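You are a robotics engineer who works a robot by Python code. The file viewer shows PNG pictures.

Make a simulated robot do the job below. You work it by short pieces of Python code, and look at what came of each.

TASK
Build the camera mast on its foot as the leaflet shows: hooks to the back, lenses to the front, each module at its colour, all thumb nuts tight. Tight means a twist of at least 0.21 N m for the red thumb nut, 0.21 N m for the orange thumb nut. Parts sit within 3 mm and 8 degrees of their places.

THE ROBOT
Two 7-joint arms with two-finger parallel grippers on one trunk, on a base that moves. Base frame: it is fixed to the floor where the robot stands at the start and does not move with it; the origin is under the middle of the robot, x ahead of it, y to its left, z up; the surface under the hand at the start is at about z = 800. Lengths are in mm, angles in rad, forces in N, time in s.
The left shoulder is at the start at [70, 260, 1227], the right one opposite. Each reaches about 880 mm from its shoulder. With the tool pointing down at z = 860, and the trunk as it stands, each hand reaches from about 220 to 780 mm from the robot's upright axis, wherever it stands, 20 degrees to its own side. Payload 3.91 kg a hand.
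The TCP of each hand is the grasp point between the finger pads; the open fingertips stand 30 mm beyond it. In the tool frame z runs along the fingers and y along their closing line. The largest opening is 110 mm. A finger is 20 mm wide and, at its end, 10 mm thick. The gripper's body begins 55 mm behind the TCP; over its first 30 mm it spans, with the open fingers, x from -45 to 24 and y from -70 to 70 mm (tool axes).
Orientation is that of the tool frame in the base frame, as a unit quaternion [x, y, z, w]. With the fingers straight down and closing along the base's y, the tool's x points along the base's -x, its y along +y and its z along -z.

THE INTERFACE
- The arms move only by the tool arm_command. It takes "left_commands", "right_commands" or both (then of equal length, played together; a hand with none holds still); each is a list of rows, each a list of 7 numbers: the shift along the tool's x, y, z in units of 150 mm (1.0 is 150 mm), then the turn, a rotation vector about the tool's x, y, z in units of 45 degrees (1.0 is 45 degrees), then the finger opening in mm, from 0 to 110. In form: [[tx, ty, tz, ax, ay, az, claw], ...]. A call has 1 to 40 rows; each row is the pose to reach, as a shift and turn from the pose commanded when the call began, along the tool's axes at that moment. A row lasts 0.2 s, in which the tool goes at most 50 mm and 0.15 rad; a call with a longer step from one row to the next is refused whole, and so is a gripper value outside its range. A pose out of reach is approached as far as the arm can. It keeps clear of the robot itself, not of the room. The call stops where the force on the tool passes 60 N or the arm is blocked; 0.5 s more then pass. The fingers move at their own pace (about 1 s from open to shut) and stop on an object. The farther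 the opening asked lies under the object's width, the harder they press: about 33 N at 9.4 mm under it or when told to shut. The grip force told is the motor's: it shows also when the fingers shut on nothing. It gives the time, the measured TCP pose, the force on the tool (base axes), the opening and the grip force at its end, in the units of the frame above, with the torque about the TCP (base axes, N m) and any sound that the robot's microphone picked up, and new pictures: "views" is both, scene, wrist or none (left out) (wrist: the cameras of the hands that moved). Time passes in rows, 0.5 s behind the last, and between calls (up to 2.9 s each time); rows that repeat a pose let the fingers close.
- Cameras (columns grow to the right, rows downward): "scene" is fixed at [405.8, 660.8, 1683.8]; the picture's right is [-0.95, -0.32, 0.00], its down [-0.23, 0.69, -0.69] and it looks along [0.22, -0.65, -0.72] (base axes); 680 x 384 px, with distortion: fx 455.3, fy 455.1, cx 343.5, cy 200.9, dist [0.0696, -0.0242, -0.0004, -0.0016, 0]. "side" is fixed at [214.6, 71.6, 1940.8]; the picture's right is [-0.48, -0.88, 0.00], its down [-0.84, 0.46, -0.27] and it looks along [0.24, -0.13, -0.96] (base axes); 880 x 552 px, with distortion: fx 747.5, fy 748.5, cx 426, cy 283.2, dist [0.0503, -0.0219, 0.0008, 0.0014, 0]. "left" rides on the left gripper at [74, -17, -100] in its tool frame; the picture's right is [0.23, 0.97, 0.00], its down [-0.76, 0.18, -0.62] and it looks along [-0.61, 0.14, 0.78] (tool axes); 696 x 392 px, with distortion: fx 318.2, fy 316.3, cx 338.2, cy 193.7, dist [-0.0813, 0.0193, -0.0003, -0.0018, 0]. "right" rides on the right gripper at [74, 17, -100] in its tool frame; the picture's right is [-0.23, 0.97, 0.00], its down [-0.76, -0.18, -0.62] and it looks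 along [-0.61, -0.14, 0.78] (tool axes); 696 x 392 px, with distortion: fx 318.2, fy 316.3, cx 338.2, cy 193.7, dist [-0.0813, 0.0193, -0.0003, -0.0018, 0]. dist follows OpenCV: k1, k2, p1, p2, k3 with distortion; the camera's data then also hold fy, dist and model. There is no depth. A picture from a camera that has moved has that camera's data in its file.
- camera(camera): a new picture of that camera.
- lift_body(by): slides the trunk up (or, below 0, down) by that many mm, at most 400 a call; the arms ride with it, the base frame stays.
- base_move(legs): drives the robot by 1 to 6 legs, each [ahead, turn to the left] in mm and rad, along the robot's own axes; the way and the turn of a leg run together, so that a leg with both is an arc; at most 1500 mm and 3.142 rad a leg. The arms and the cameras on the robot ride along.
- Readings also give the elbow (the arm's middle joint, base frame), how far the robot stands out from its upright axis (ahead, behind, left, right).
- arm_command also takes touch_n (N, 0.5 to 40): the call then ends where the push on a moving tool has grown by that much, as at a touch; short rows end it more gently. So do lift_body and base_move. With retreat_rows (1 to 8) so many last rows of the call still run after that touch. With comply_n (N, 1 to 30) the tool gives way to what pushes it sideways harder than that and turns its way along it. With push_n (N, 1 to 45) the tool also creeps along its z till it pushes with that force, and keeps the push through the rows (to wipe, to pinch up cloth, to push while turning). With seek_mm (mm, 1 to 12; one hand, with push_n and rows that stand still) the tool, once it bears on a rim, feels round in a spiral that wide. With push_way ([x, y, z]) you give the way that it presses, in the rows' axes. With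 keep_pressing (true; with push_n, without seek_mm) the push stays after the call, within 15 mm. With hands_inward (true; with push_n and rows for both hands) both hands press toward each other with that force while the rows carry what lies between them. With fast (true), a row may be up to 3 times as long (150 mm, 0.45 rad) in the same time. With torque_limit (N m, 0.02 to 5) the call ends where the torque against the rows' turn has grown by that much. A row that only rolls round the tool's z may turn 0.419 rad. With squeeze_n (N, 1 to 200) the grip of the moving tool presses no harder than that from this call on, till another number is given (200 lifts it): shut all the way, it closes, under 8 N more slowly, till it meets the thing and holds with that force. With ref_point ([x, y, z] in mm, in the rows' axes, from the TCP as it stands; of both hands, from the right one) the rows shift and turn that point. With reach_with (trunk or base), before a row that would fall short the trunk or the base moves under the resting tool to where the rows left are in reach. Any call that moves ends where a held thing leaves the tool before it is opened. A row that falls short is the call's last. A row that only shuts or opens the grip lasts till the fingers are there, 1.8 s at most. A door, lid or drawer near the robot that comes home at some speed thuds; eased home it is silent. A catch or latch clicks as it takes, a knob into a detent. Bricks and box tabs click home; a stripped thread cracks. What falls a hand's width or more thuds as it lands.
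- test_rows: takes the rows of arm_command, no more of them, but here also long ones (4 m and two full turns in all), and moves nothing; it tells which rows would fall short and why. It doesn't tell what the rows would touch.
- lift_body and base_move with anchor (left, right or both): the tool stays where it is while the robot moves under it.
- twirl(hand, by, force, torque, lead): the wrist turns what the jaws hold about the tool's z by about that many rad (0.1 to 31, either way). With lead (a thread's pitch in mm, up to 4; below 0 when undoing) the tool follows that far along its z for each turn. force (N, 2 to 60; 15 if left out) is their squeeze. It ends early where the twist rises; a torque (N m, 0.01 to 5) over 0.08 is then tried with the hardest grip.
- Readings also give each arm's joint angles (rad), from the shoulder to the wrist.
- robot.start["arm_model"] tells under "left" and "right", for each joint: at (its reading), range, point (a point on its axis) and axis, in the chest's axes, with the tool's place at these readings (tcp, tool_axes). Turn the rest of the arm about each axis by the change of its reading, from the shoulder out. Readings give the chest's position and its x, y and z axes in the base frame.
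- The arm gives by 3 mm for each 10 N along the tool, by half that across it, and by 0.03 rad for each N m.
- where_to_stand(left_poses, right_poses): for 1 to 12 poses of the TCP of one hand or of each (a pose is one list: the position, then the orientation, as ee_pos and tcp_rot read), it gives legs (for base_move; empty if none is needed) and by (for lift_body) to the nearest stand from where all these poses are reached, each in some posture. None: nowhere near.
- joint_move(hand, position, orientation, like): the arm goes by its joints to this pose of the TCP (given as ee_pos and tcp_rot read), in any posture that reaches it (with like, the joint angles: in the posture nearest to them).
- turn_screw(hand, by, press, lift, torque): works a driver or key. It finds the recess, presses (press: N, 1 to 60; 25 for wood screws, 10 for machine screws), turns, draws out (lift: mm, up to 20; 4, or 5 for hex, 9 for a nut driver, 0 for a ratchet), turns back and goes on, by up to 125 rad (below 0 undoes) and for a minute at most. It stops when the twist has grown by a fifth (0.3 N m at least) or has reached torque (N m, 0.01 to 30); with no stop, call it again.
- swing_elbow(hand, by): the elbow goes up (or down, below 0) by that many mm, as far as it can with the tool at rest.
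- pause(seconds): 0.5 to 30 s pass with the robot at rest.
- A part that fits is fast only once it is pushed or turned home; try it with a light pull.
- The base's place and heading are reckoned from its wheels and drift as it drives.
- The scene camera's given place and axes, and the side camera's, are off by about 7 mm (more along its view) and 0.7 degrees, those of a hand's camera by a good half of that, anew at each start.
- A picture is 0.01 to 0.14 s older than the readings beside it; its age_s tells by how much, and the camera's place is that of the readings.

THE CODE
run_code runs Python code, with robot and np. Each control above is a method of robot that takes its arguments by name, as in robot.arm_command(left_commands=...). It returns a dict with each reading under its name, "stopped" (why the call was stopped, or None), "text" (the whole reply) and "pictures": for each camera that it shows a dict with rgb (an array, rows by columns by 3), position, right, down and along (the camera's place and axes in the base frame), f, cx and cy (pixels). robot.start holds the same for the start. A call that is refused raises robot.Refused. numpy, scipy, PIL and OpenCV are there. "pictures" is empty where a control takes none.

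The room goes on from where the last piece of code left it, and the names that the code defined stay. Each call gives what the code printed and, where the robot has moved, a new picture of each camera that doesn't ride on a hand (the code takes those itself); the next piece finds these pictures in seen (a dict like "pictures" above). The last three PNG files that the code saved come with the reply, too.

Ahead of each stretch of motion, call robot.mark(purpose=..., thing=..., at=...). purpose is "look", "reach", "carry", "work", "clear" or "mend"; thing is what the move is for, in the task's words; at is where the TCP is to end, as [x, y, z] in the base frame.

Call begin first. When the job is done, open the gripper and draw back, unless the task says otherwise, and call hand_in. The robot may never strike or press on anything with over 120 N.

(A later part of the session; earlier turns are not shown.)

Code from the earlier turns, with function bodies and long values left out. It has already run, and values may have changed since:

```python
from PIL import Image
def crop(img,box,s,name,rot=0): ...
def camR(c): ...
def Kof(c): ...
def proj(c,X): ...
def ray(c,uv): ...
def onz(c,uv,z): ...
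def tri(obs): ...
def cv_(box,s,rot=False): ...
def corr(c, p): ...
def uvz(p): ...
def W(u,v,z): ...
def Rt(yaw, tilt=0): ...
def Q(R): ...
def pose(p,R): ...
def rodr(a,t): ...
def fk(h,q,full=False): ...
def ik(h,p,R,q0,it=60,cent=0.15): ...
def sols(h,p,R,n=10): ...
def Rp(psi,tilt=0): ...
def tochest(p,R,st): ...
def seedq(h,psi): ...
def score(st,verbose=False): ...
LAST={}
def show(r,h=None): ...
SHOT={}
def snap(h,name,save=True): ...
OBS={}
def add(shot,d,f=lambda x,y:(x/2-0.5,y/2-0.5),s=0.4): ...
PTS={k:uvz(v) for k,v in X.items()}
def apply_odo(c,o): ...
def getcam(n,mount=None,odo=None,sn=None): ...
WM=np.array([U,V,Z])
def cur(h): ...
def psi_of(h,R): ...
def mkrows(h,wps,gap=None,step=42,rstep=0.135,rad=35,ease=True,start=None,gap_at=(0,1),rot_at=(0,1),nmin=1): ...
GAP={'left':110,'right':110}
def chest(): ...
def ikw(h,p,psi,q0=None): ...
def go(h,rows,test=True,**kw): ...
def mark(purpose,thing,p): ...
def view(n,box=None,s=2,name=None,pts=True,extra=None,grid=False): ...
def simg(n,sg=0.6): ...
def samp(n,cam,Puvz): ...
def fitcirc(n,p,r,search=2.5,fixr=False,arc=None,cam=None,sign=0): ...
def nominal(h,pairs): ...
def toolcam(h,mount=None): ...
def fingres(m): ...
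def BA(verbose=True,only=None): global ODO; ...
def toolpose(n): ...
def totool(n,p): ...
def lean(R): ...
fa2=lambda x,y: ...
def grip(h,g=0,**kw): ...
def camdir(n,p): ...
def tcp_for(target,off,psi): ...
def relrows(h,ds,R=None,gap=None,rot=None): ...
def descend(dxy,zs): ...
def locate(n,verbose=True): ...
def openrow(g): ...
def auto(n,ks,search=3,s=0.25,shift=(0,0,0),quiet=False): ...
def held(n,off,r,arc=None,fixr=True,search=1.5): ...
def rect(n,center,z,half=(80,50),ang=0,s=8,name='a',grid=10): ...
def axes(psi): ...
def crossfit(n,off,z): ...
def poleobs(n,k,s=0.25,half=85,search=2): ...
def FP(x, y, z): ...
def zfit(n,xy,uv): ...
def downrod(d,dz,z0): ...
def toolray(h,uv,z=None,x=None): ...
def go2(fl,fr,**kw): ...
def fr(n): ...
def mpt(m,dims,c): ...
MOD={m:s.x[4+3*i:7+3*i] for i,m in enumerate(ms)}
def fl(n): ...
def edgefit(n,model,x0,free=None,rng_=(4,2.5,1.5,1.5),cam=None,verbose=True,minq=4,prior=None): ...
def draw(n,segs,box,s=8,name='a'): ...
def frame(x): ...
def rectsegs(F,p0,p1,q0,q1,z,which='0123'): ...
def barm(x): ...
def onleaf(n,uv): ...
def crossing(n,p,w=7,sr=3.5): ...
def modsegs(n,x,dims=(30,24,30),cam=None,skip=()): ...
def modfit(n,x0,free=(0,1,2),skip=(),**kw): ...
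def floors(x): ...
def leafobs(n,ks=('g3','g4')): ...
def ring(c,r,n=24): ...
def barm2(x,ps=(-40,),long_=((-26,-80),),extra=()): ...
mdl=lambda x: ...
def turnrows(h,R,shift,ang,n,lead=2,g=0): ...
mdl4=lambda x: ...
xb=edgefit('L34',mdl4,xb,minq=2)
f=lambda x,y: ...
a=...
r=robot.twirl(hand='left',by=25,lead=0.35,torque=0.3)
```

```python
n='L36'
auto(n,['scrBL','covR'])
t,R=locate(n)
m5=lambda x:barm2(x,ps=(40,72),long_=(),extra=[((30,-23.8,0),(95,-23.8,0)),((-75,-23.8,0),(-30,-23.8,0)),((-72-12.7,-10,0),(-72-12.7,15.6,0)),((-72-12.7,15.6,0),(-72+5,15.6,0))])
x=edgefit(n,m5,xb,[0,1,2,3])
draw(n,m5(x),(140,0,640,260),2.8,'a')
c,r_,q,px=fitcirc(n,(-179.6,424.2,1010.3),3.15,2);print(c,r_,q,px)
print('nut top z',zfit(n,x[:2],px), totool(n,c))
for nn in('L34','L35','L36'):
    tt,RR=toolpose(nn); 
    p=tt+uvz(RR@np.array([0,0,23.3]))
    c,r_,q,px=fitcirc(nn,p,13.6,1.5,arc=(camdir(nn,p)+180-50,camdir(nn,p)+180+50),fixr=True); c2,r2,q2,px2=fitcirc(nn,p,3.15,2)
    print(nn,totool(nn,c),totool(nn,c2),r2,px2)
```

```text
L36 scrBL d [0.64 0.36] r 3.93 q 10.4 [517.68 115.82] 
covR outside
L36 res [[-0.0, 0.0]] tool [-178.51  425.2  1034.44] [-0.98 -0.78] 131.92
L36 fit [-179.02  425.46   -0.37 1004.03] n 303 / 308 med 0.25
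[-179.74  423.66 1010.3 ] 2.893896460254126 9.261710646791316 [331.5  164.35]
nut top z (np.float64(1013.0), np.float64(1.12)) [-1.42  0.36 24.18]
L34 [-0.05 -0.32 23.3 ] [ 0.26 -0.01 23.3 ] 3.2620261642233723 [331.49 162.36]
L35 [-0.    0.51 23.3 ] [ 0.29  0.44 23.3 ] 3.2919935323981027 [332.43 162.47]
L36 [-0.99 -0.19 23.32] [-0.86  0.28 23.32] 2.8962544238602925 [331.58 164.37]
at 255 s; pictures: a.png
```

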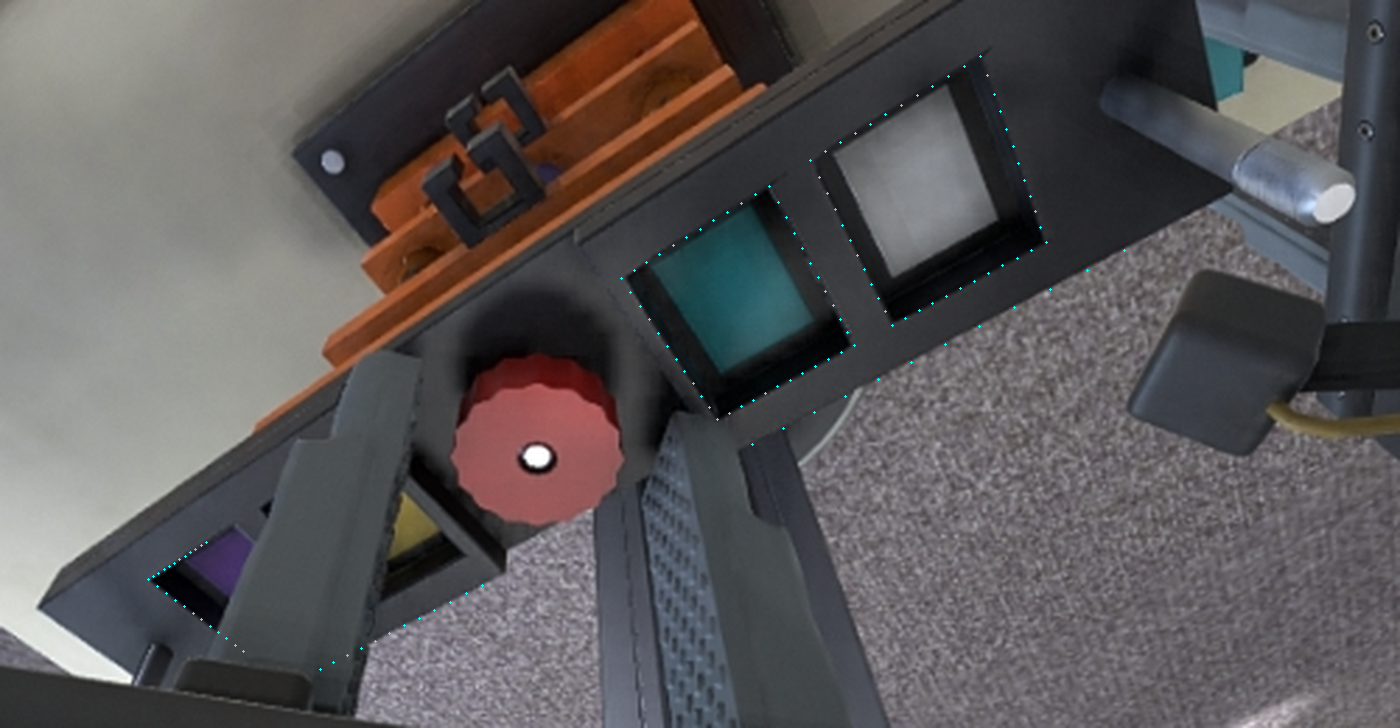

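```python
xb36=x.copy()
snap('right','R29',False)
xt,segs=modfit('R29',[*MOD['teal'],831.])
view('R29',None,2,'a')
draw('R29',segs,(260,90,420,220),7,'b')
print(SHOT.keys())
c=seen['scene']; Image.fromarray(c['rgb']).crop((120,130,340,330)).resize((1100,1000),Image.LANCZOS).save('c.png')
```

```text
R29 fit [  6.82 326.57  -9.93 831.  ] n 111 / 111 med 0.23
dict_keys(['L1', 'R1', 'SC', 'SD', 'L0', 'R0', 'L2', 'R2', 'R3', 'R4', 'R5', 'L3', 'R6', 'L4', 'R7', 'L5', 'R8', 'R9', 'L6', 'R10', 'L7', 'R11', 'R12', 'L8', 'R13', 'L9', 'R14', 'L10', 'L11', 'R15', 'R16', 'S1', 'R17', 'R18', 'R19', 'L12', 'R20', 'L13', 'R21', 'L14', 'R22', 'L15', 'R23', 'L16', 'S2', 'R24', 'L17', 'L18', 'L19', 'L20', 'L21', 'R25', 'L22', 'R26', 'L23', 'R27', 'R28', 'L24', 'L25', 'S3', 'L26', 'S4', 'L27', 'L28', 'L29', 'L30', 'L31', 'L32', 'L33', 'L34', 'L35', 'L36', 'R29'])
at 255 s; pictures: a.png, b.png, c.png
```

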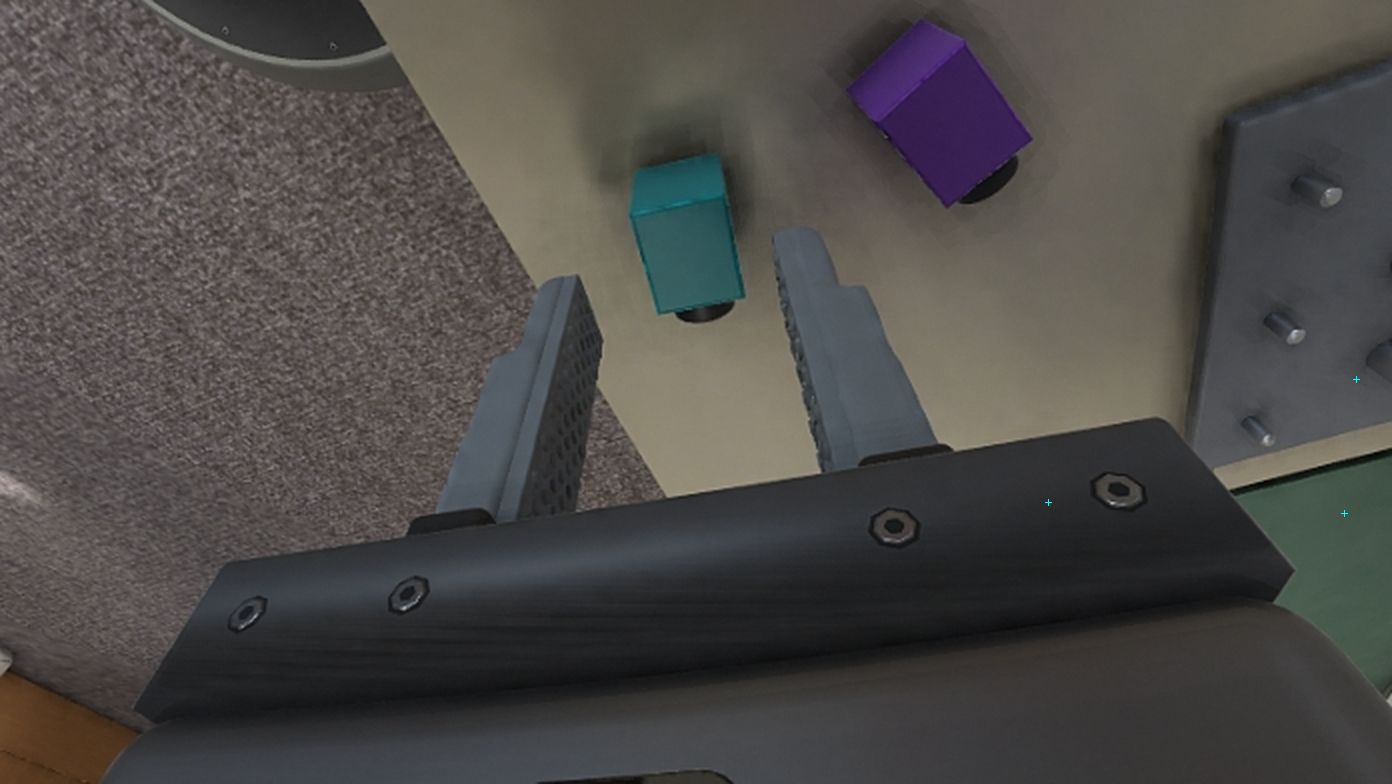

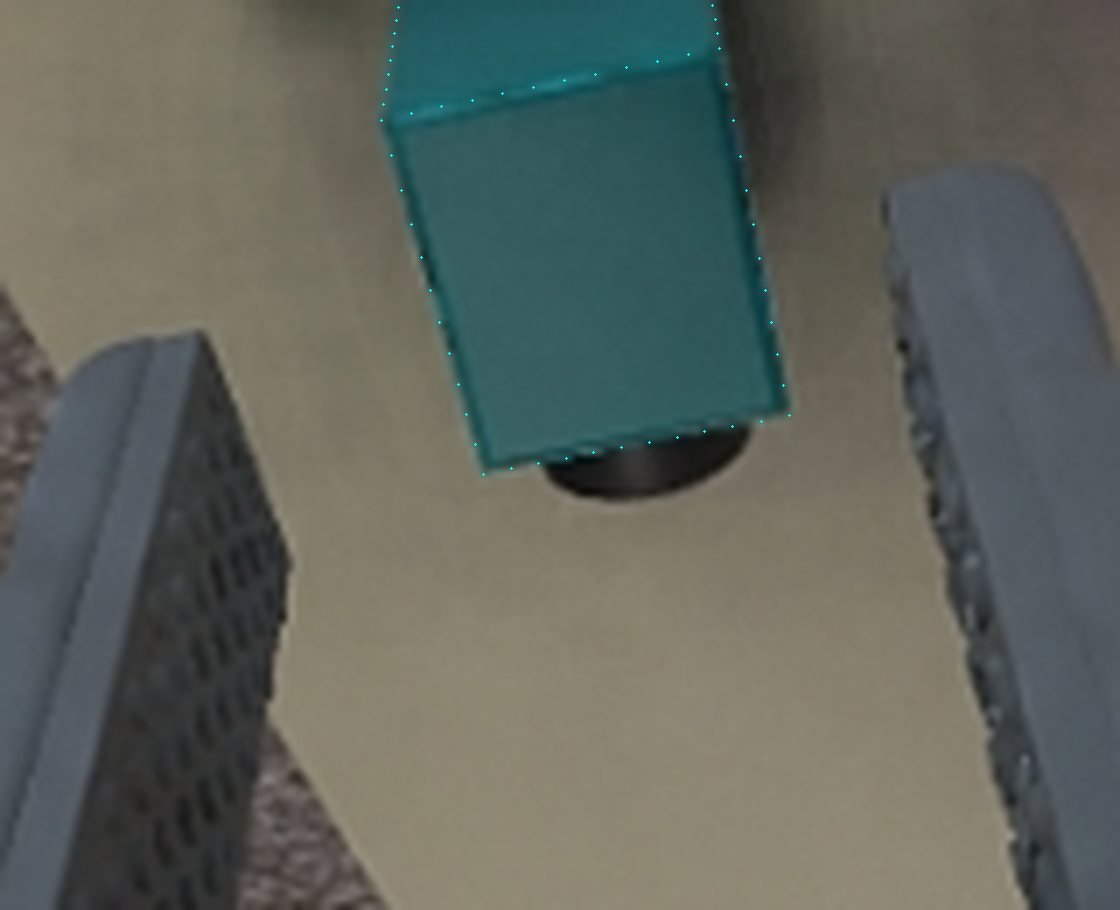

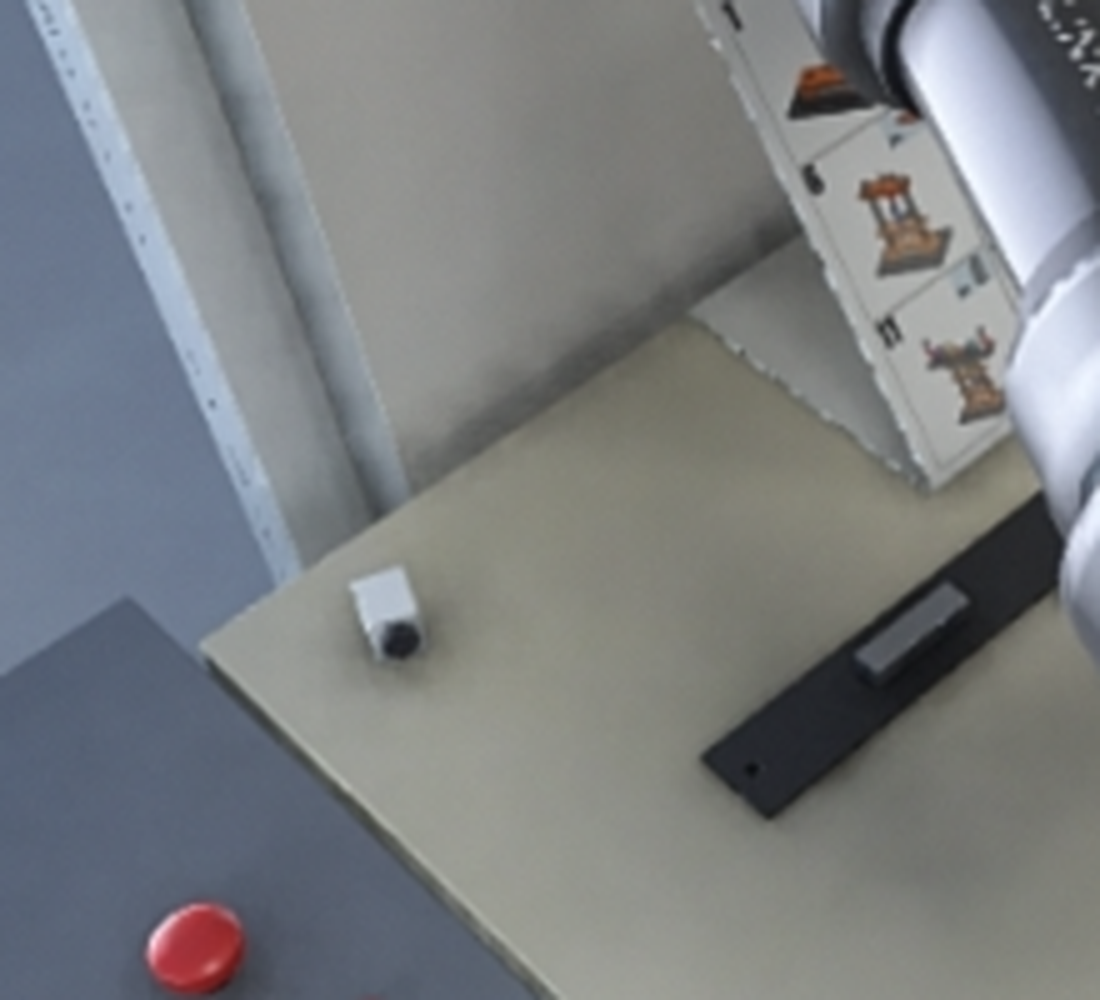

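```python
cs=getcam('SC');cd=getcam('SD')
for p in[(120+205/5,130+648/5),(120+410/5,130+497/5),(120+685/5,130+312/5)]:
    print(uvz(onz(cs,[p],801)))
Image.fromarray(SHOT['SD']['rgb']).crop((60,0,360,200)).resize((1350,900),Image.LANCZOS).save('a.png')
Image.fromarray(SHOT['SC']['rgb']).crop((0,0,420,300)).resize((1400,1000),Image.LANCZOS).save('b.png')
# which hand pictures show the white module?
for k in SHOT:
    if SHOT[k]['hand'] in('left','right'):
        c=getcam(k);w=np.array([-504.7,780.2,831])@WM;d=w-c['position']
        if d@c['along']/np.linalg.norm(d)>.6:
            p=proj(c,w)[0]
            if 0<p[0]<696 and 0<p[1]<270: print(k,p,np.linalg.norm(d).round(),uvz(c['position']))
```

```text
[-569.48  839.29  801.  ]
[-449.24  844.78  801.  ]
[-270.1   842.52  801.  ]
L1 [449.52 194.61] 813.0 [-268.7   273.89 1421.99]
R0 [561.52 201.85] 908.0 [ 108.4   405.3  1386.49]
L20 [ 65.02 226.44] 615.0 [ -99.32  448.53 1153.47]
L29 [549.33  93.95] 178.0 [-548.82  676.74  969.54]
L30 [590.32 120.56] 158.0 [-548.22  675.82  940.79]
L31 [587.98 119.55] 155.0 [-547.43  678.22  939.64]
at 255 s; pictures: a.png, b.png
```

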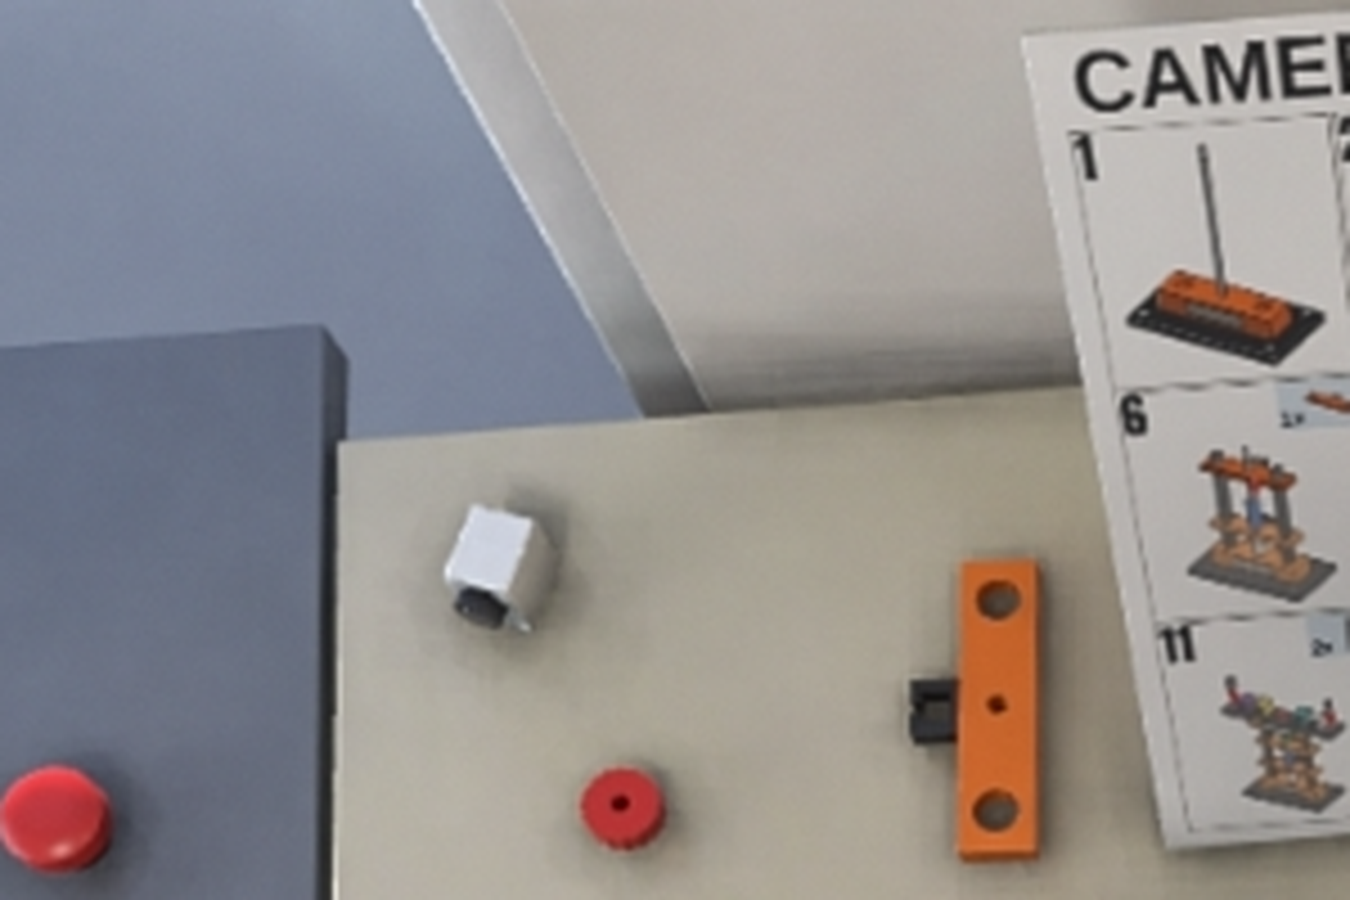

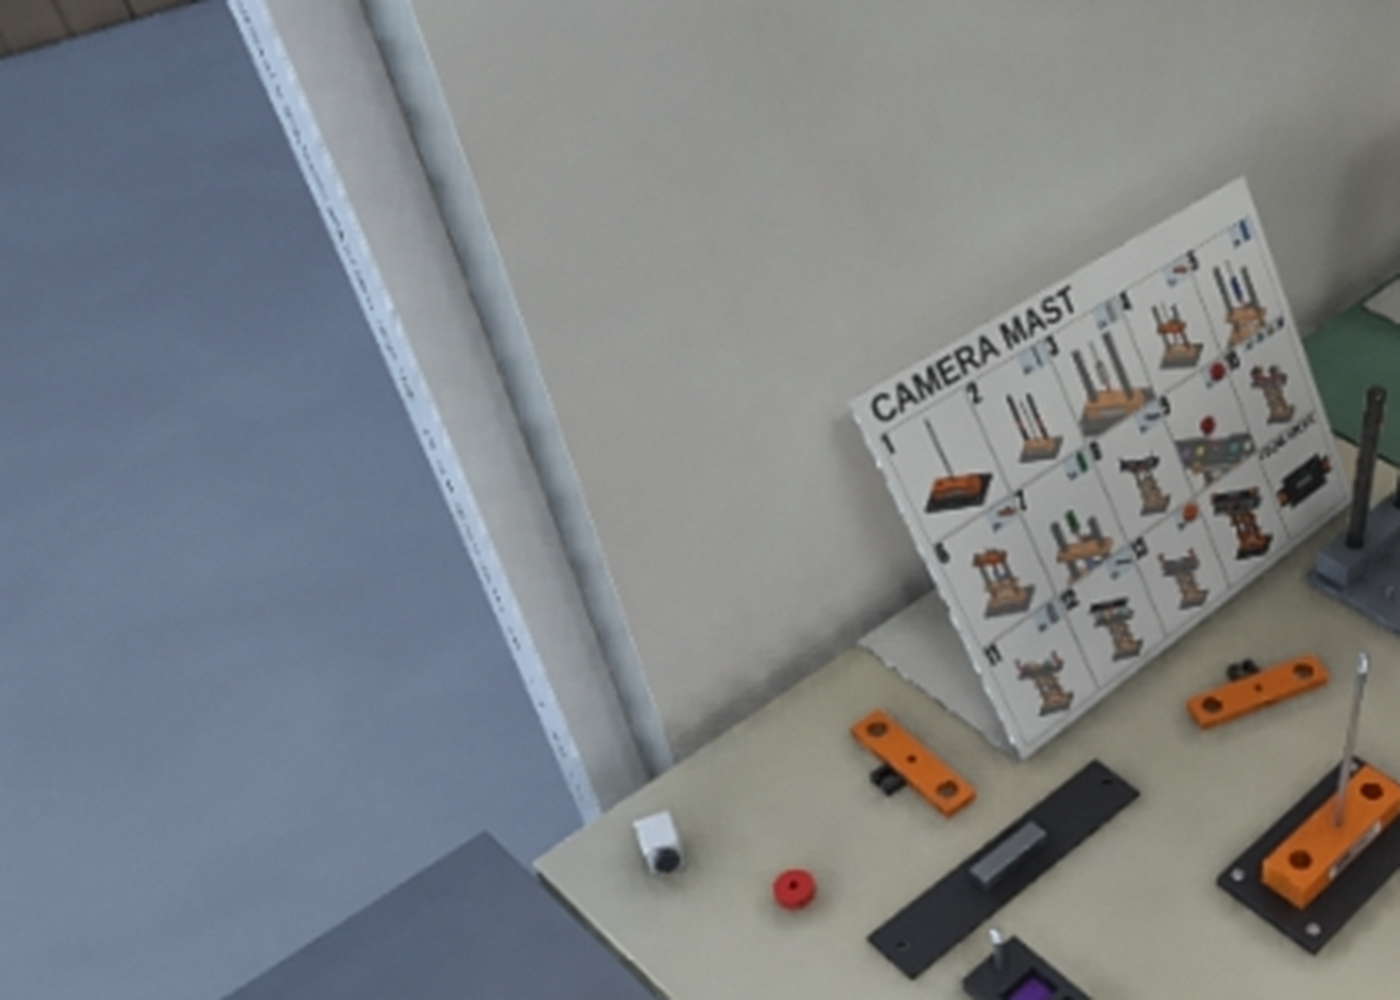

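```python
def vplane(c,p,q):
    d=ray(c,np.array([p,q]));o=uvz(c['position']);dd=np.array([uvz(d[0]),uvz(d[1])])[:,:2];dd/=np.linalg.norm(dd,axis=1)[:,None]
    return o[:2],dd.mean(0),np.degrees(np.arctan2(dd[:,1],dd[:,0]))
sd=[vplane(cd,np.array(a)/4.5+(60,0),np.array(b)/4.5+(60,0)) for a,b in[((415,0),(643,413)),((500,0),(708,410))]]
sc=[vplane(cs,np.array(a)/3.3333,np.array(b)/3.3333) for a,b in[((228,0),(585,822)),((258,0),(600,812)),((365,0),(650,778)),((410,0),(673,762))]]
print(sd,sc)
for i,a in enumerate(sd):
    for j,b in enumerate(sc):
        s=np.linalg.solve(np.array([a[1],-b[1]]).T,b[0]-a[0]);print(i,j,a[0]+a[1]*s[0])
xw,segs=modfit('L30',[*MOD['white'],831.]);draw('L30',segs,(500,40,696,200),6,'a')
xw,segs=modfit('L29',[*MOD['white'],831.]);view('L29',None,2,'b')
```

```text
[(array([-147.56,  152.31]), array([-0.41,  0.91]), array([113.95, 113.95])), (array([-147.56,  152.31]), array([-0.38,  0.93]), array([112.22, 112.29]))] [(array([-772.84,   89.59]), array([0.31, 0.95]), array([71.86, 71.86])), (array([-772.84,   89.59]), array([0.33, 0.95]), array([71.05, 71.  ])), (array([-772.84,   89.59]), array([0.37, 0.93]), array([68.04, 68.12])), (array([-772.84,   89.59]), array([0.39, 0.92]), array([66.72, 66.78]))]
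0 0 [-495.57  935.8 ]
0 1 [-487.85  918.41]
0 2 [-462.36  861.01]
0 3 [-451.68  836.98]
1 0 [-483.4   972.96]
1 1 [-475.62  953.96]
1 2 [-450.08  891.53]
1 3 [-439.43  865.5 ]
L30 fit [-504.75  780.37 -111.83  831.  ] n 100 / 100 med 0.26
L29 fit [-504.67  780.17 -111.65  831.  ] n 87 / 87 med 0.25
at 255 s; pictures: a.png, b.png
```

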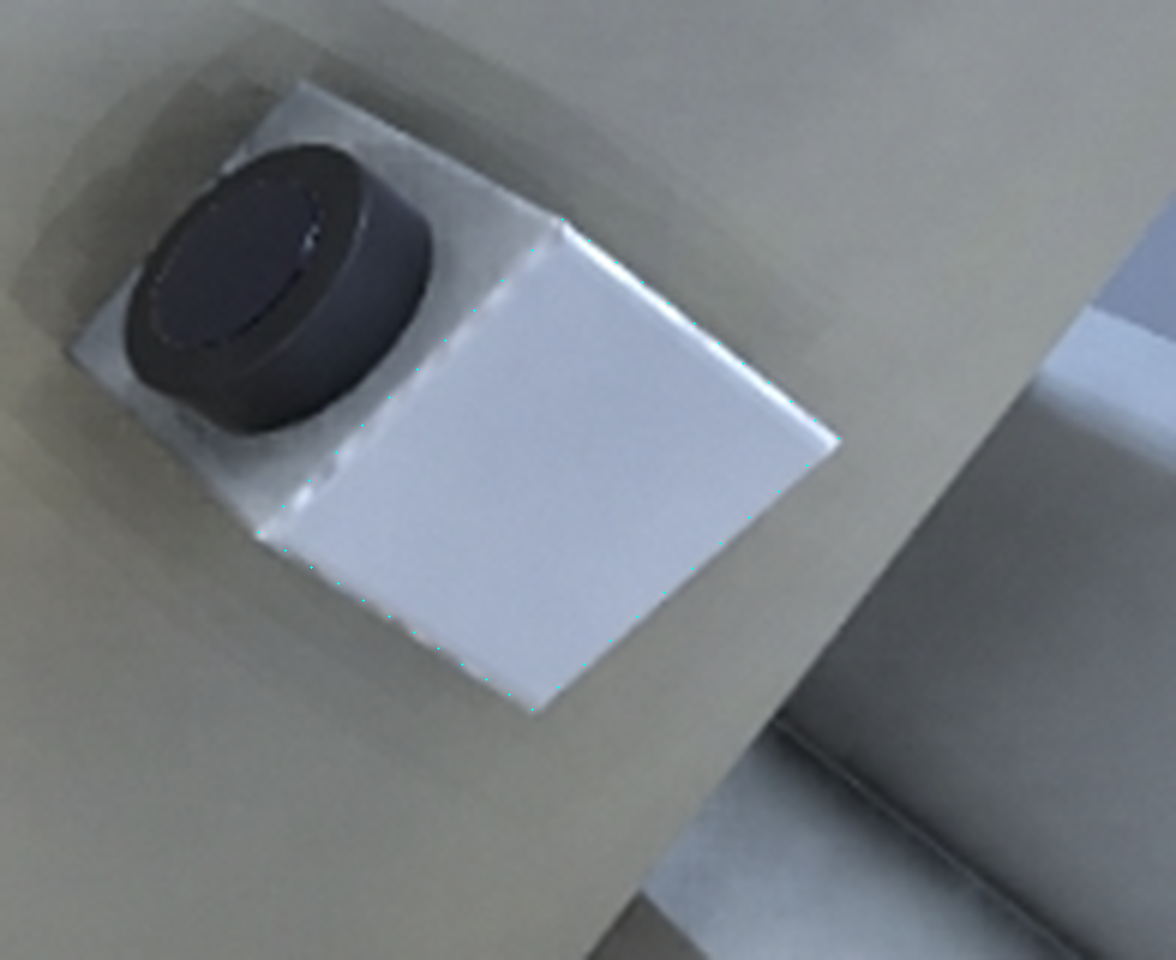

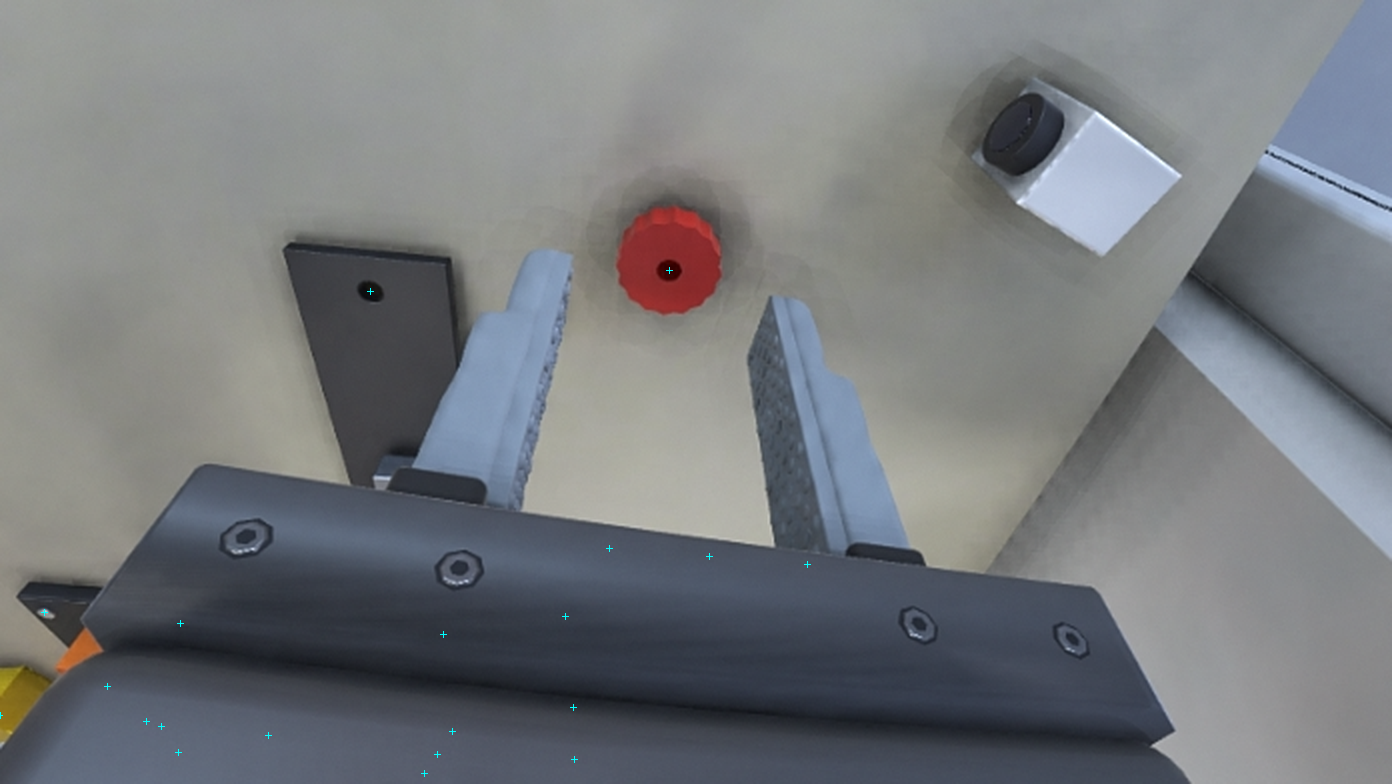

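```python
MOD['white']=(-504.7,780.3,-111.7)
tl,Rl=toolpose('L36');tr,Rr=toolpose('R29')
a=np.radians(MOD['white'][2]);pw=np.array(MOD['white'][:2])+3.3*np.array([np.cos(a),np.sin(a)])
mark('reach','teal and white modules',(xt[0],xt[1],847))
fl=lambda n:mkrows('left',[(tl[0],tl[1],1085),(pw[0]+25,pw[1]-30,960),(pw[0],pw[1],880,68.3)],gap=(42,58),gap_at=(.1,.6),rot_at=(.1,.9),start=(tl,Rl),nmin=n)
rr=mkrows('right',[(xt[0],xt[1],865),(xt[0],xt[1],847,-90+xt[2])],start=(tr,Rr),nmin=5,rad=10)
L=fl(1);print(len(L),len(rr))
def fr(n):
    return [[0,0,0,0,0,0,44.]]*max(0,n-len(rr)-4)+[*rr]+[rr[-1]]*0 if False else mkrows('right',[(xt[0],xt[1],865),(xt[0],xt[1],847,-90+xt[2])],start=(tr,Rr),nmin=n,rad=10)
r=go2(fl,fr)
if r:
    snap('right','R30',False);snap('left','L37',False)
    x30,segs=modfit('R30',xt,skip=())
    print(totool('R30',np.r_[x30[:2],831]))
    view('R30',(200,60,520,330),3,'a');view('L37',None,2,'b')
```

```text
17 5
t=259.1 stopped=None
 left: uvz=[-510.09  775.64  877.6 ] psi=68.69 lean=[-0.08 -0.08] F=[ 0.75  1.01 -0.2 ] tq=[0.0, 0.0, -0.02] gap=58.2 gf=0.0 q=[1.532, 0.476, -2.313, 0.859, -0.929, 0.44, -2.663]
 right: uvz=[  6.87 326.99 845.4 ] psi=-99.97 lean=[-0.02  0.16] F=[-0.09 -0.04 -0.5 ] tq=[0.01, -0.01, 0.01] gap=43.6 gf=0.2 q=[1.447, 0.471, -2.157, 2.121, -1.054, -0.417, -1.702]
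 extra={"left joints allow a turn about the tool's z of": [0.524, -6.283], "right joints allow a turn about the tool's z of": [4.712, -1.222]}
R30 fit [  7.88 327.09 -10.45 831.  ] n 151 / 151 med 0.45
[-0.95 -0.96 16.68]
at 259 s; pictures: scene, side, a.png, b.png
```

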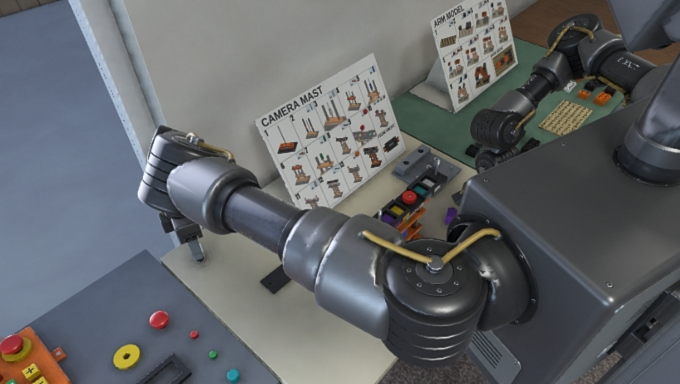

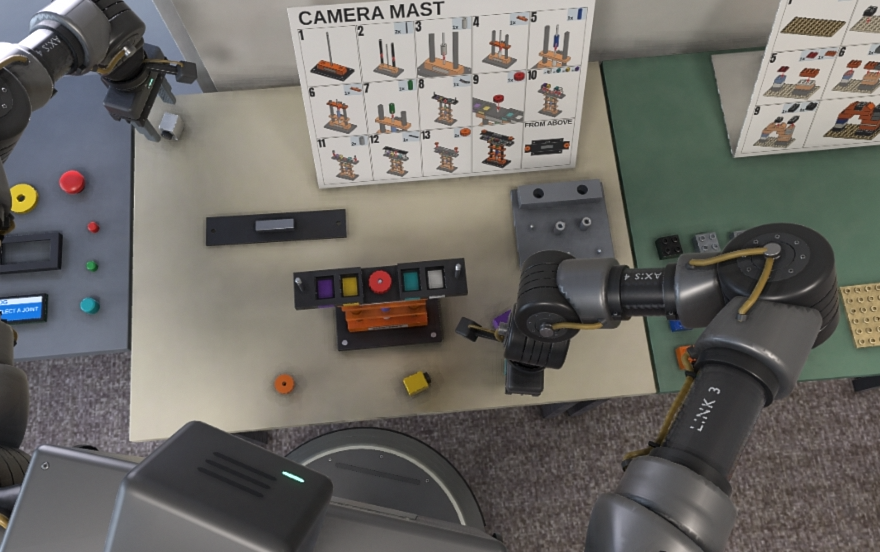

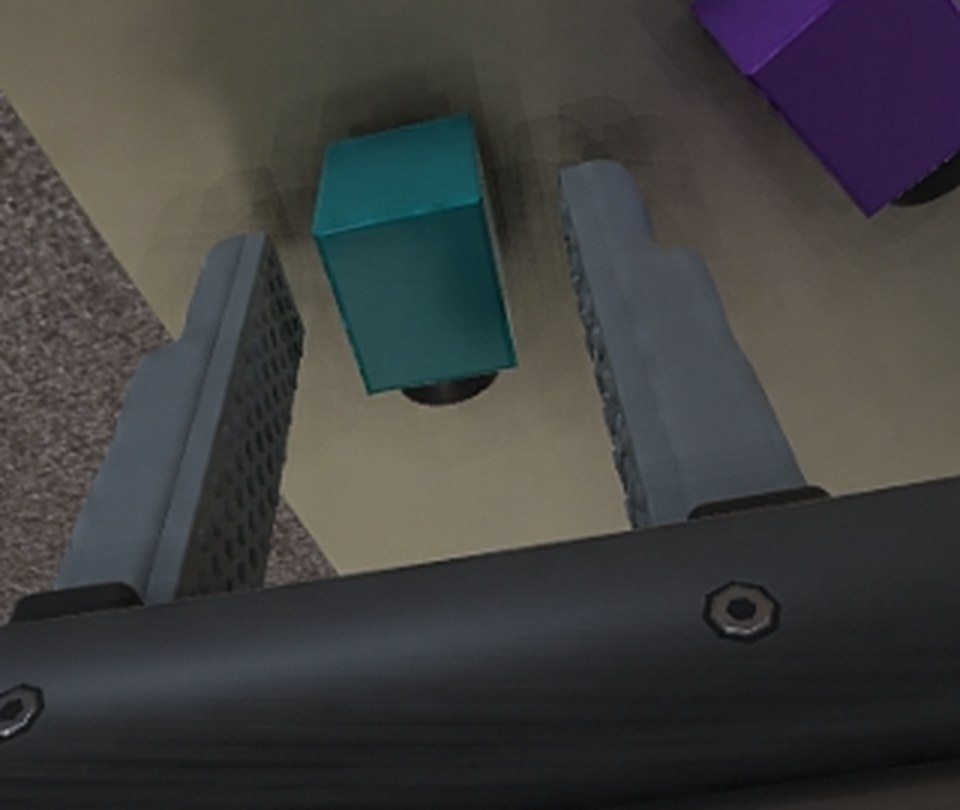

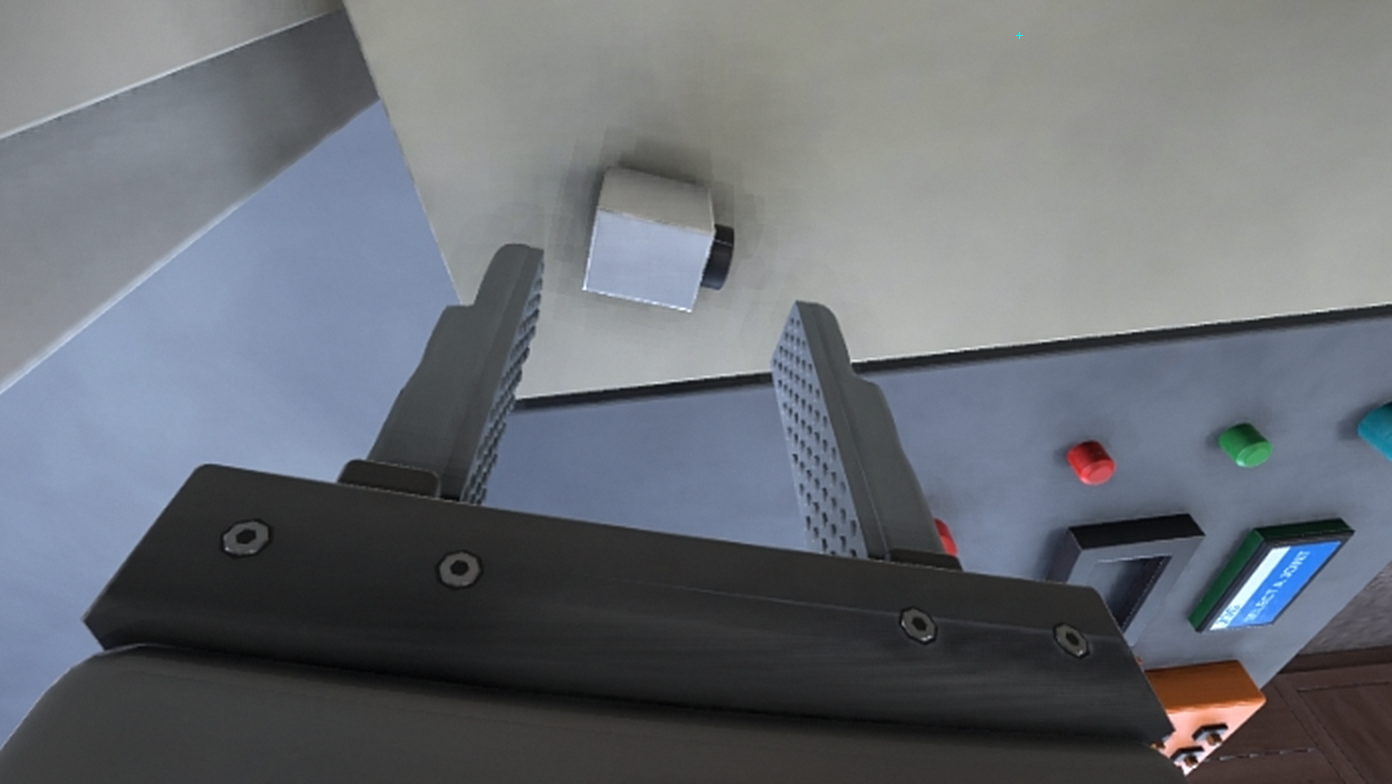

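```python
xw,segs=modfit('L37',[*MOD['white'],831.]); xw2,_=modfit('L37',xw,free=(0,1,2,3))
tl,Rl=toolpose('L37');print(tl,lean(Rl),psi_of('left',Rl))
a=np.radians(xw[2]);pw=xw[:2]+3.3*np.array([np.cos(a),np.sin(a)])
print(pw)
if np.linalg.norm(pw-tl[:2])<7:
    mark('reach','teal and white modules',(pw[0],pw[1],843))
    fl=lambda n:mkrows('left',[(pw[0],pw[1],863),(pw[0],pw[1],843,180+xw[2])],start=(tl,Rl),nmin=max(n,6),rad=10)
    fr=lambda n:[[0,0,0,0,0,0,0.]]*max(n,6)
    r=go2(fl,fr)
    snap('right','R31',False);snap('left','L38',False)
    view('R31',(200,60,520,330),3,'a');view('L38',(200,60,520,330),3,'b')
```

```text
L37 fit [-504.51  779.27 -111.68  831.  ] n 115 / 115 med 0.27
L37 fit [-503.99  779.15 -111.83  832.06] n 115 / 115 med 0.15
[-509.19  775.43  878.41] [-0.02 -0.09] 68.67516404045928
[-505.73  776.21]
t=260.6 stopped=None
 left: uvz=[-504.41  778.38  842.9 ] psi=68.23 lean=[-0.08 -0.08] F=[ 0.12 -0.5   0.2 ] tq=[-0.01, -0.03, 0.01] gap=58.2 gf=0.1 q=[1.447, 0.421, -2.337, 0.74, -0.873, 0.478, -2.674]
 right: uvz=[  6.73 327.03 845.2 ] psi=-100.07 lean=[-0.02  0.16] F=[0.24 0.44 1.2 ] tq=[-0.01, 0.02, -0.03] gap=23.1 gf=33.3 q=[1.447, 0.471, -2.155, 2.121, -1.056, -0.417, -1.7]
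 extra={"left joints allow a turn about the tool's z of": [0.524, -6.283], "right joints allow a turn about the tool's z of": [4.712, -1.222]}
at 261 s; pictures: scene, side, a.png, b.png
```

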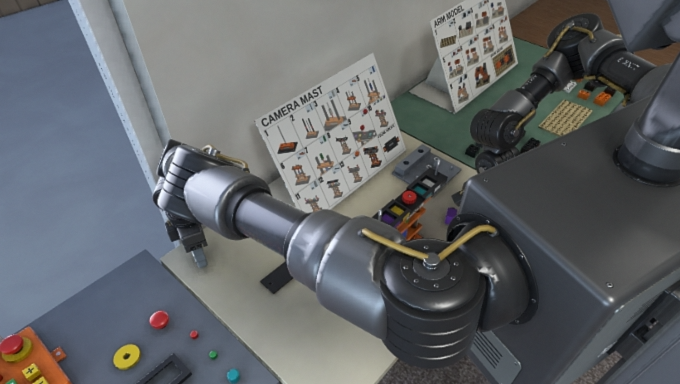

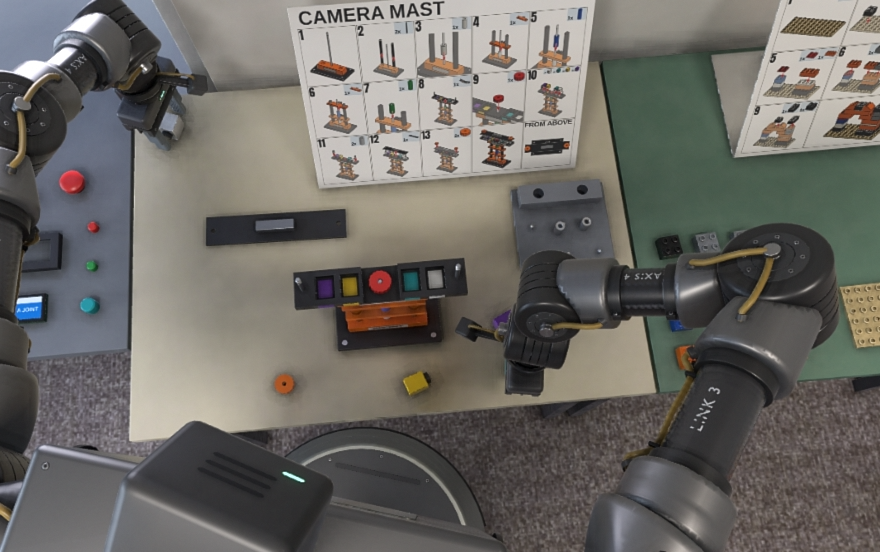

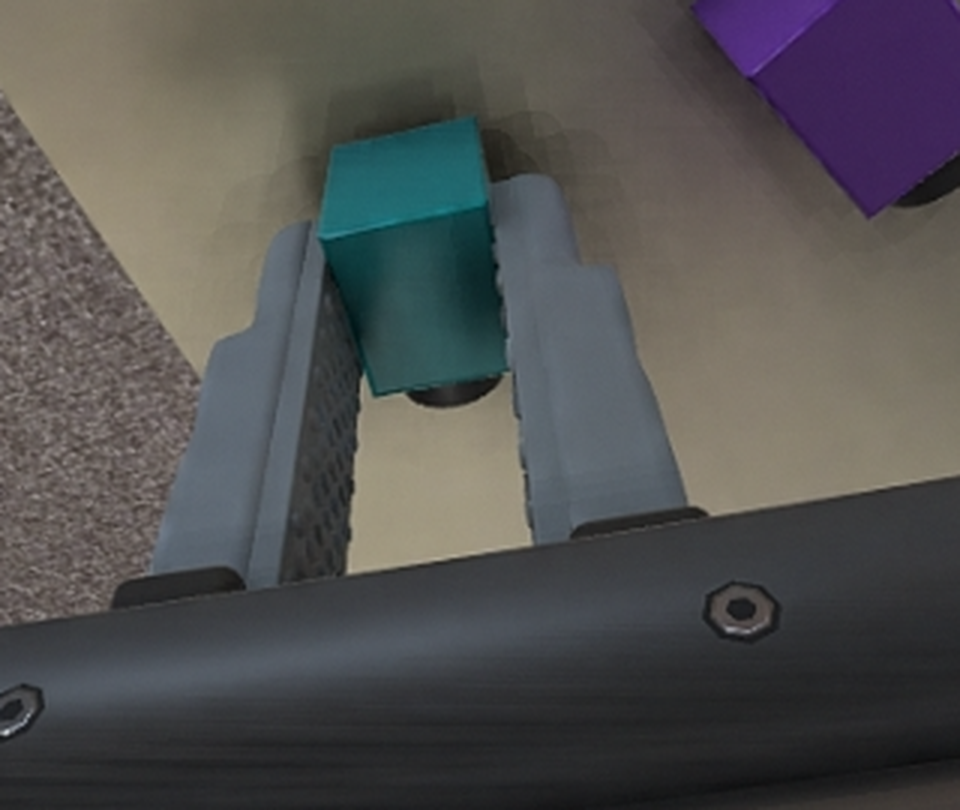

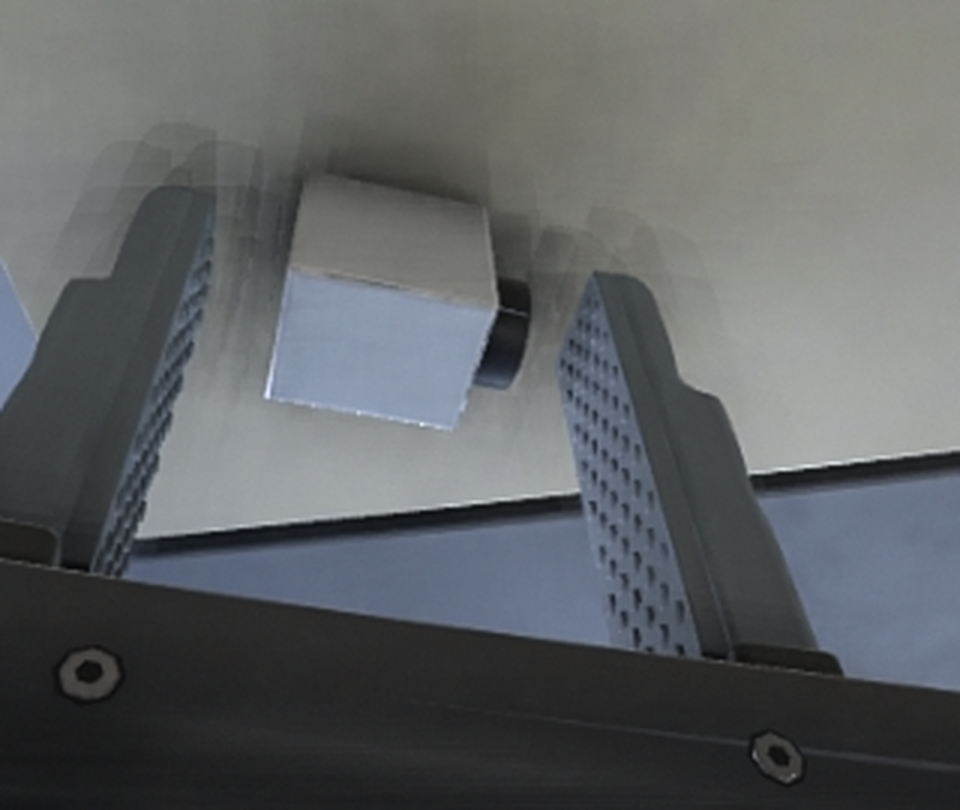

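```python
def inhand(n,x0,skip=(),free=(0,1,2,3)):
    x,segs=modfit(n,x0,free=free,skip=skip);t,R=toolpose(n);h=SHOT[n]['hand']
    off=totool(n,np.r_[x[:2],x[3]-30]);dpsi=x[2]-psi_of(h,R)
    print(n,'bottom centre in tool',off,'yaw-psi %.2f'%dpsi);return x,segs,off,dpsi
x31,segs,offT,dT=inhand('R31',[7.5,327.8,-10,832]);draw('R31',segs,(280,80,400,210),7,'a')
x38,segs,offW,dW=inhand('L38',[*xw2[:3],832])
def pocket(p,x=None):
    x=XB if x is None else x;return frame(x)(p,0,0)
XB=np.array([-179.2,424.5,-0.45,1003.7])
psiT=-90+XB[2]-dT;tg=tcp_for(pocket(40)+(0,0,15),offT,psiT);print(psiT,tg)
tr,Rr=toolpose('R31')
rows=mkrows('right',[(tr[0],tr[1],1045),(-110,400,1092),(*tg,psiT)],start=(tr,Rr),rot_at=(.35,.95),rad=60)
print(len(rows),robot.test_rows(right_commands=rows)['text'])
```

```text
R31 fit [  7.27 327.41 -12.93 832.58] n 151 / 151 med 0.52
R31 bottom centre in tool [-0.46 -0.84 45.01] yaw-psi 87.04
L38 fit [-505.05  780.55 -111.92  832.59] n 137 / 137 med 0.19
L38 bottom centre in tool [-0.3  -2.53 41.16] yaw-psi -180.09
-177.48831286956346 [-138.39  424.68 1063.71]
20 every row is in reach
at 261 s; pictures: scene, side, a.png
```

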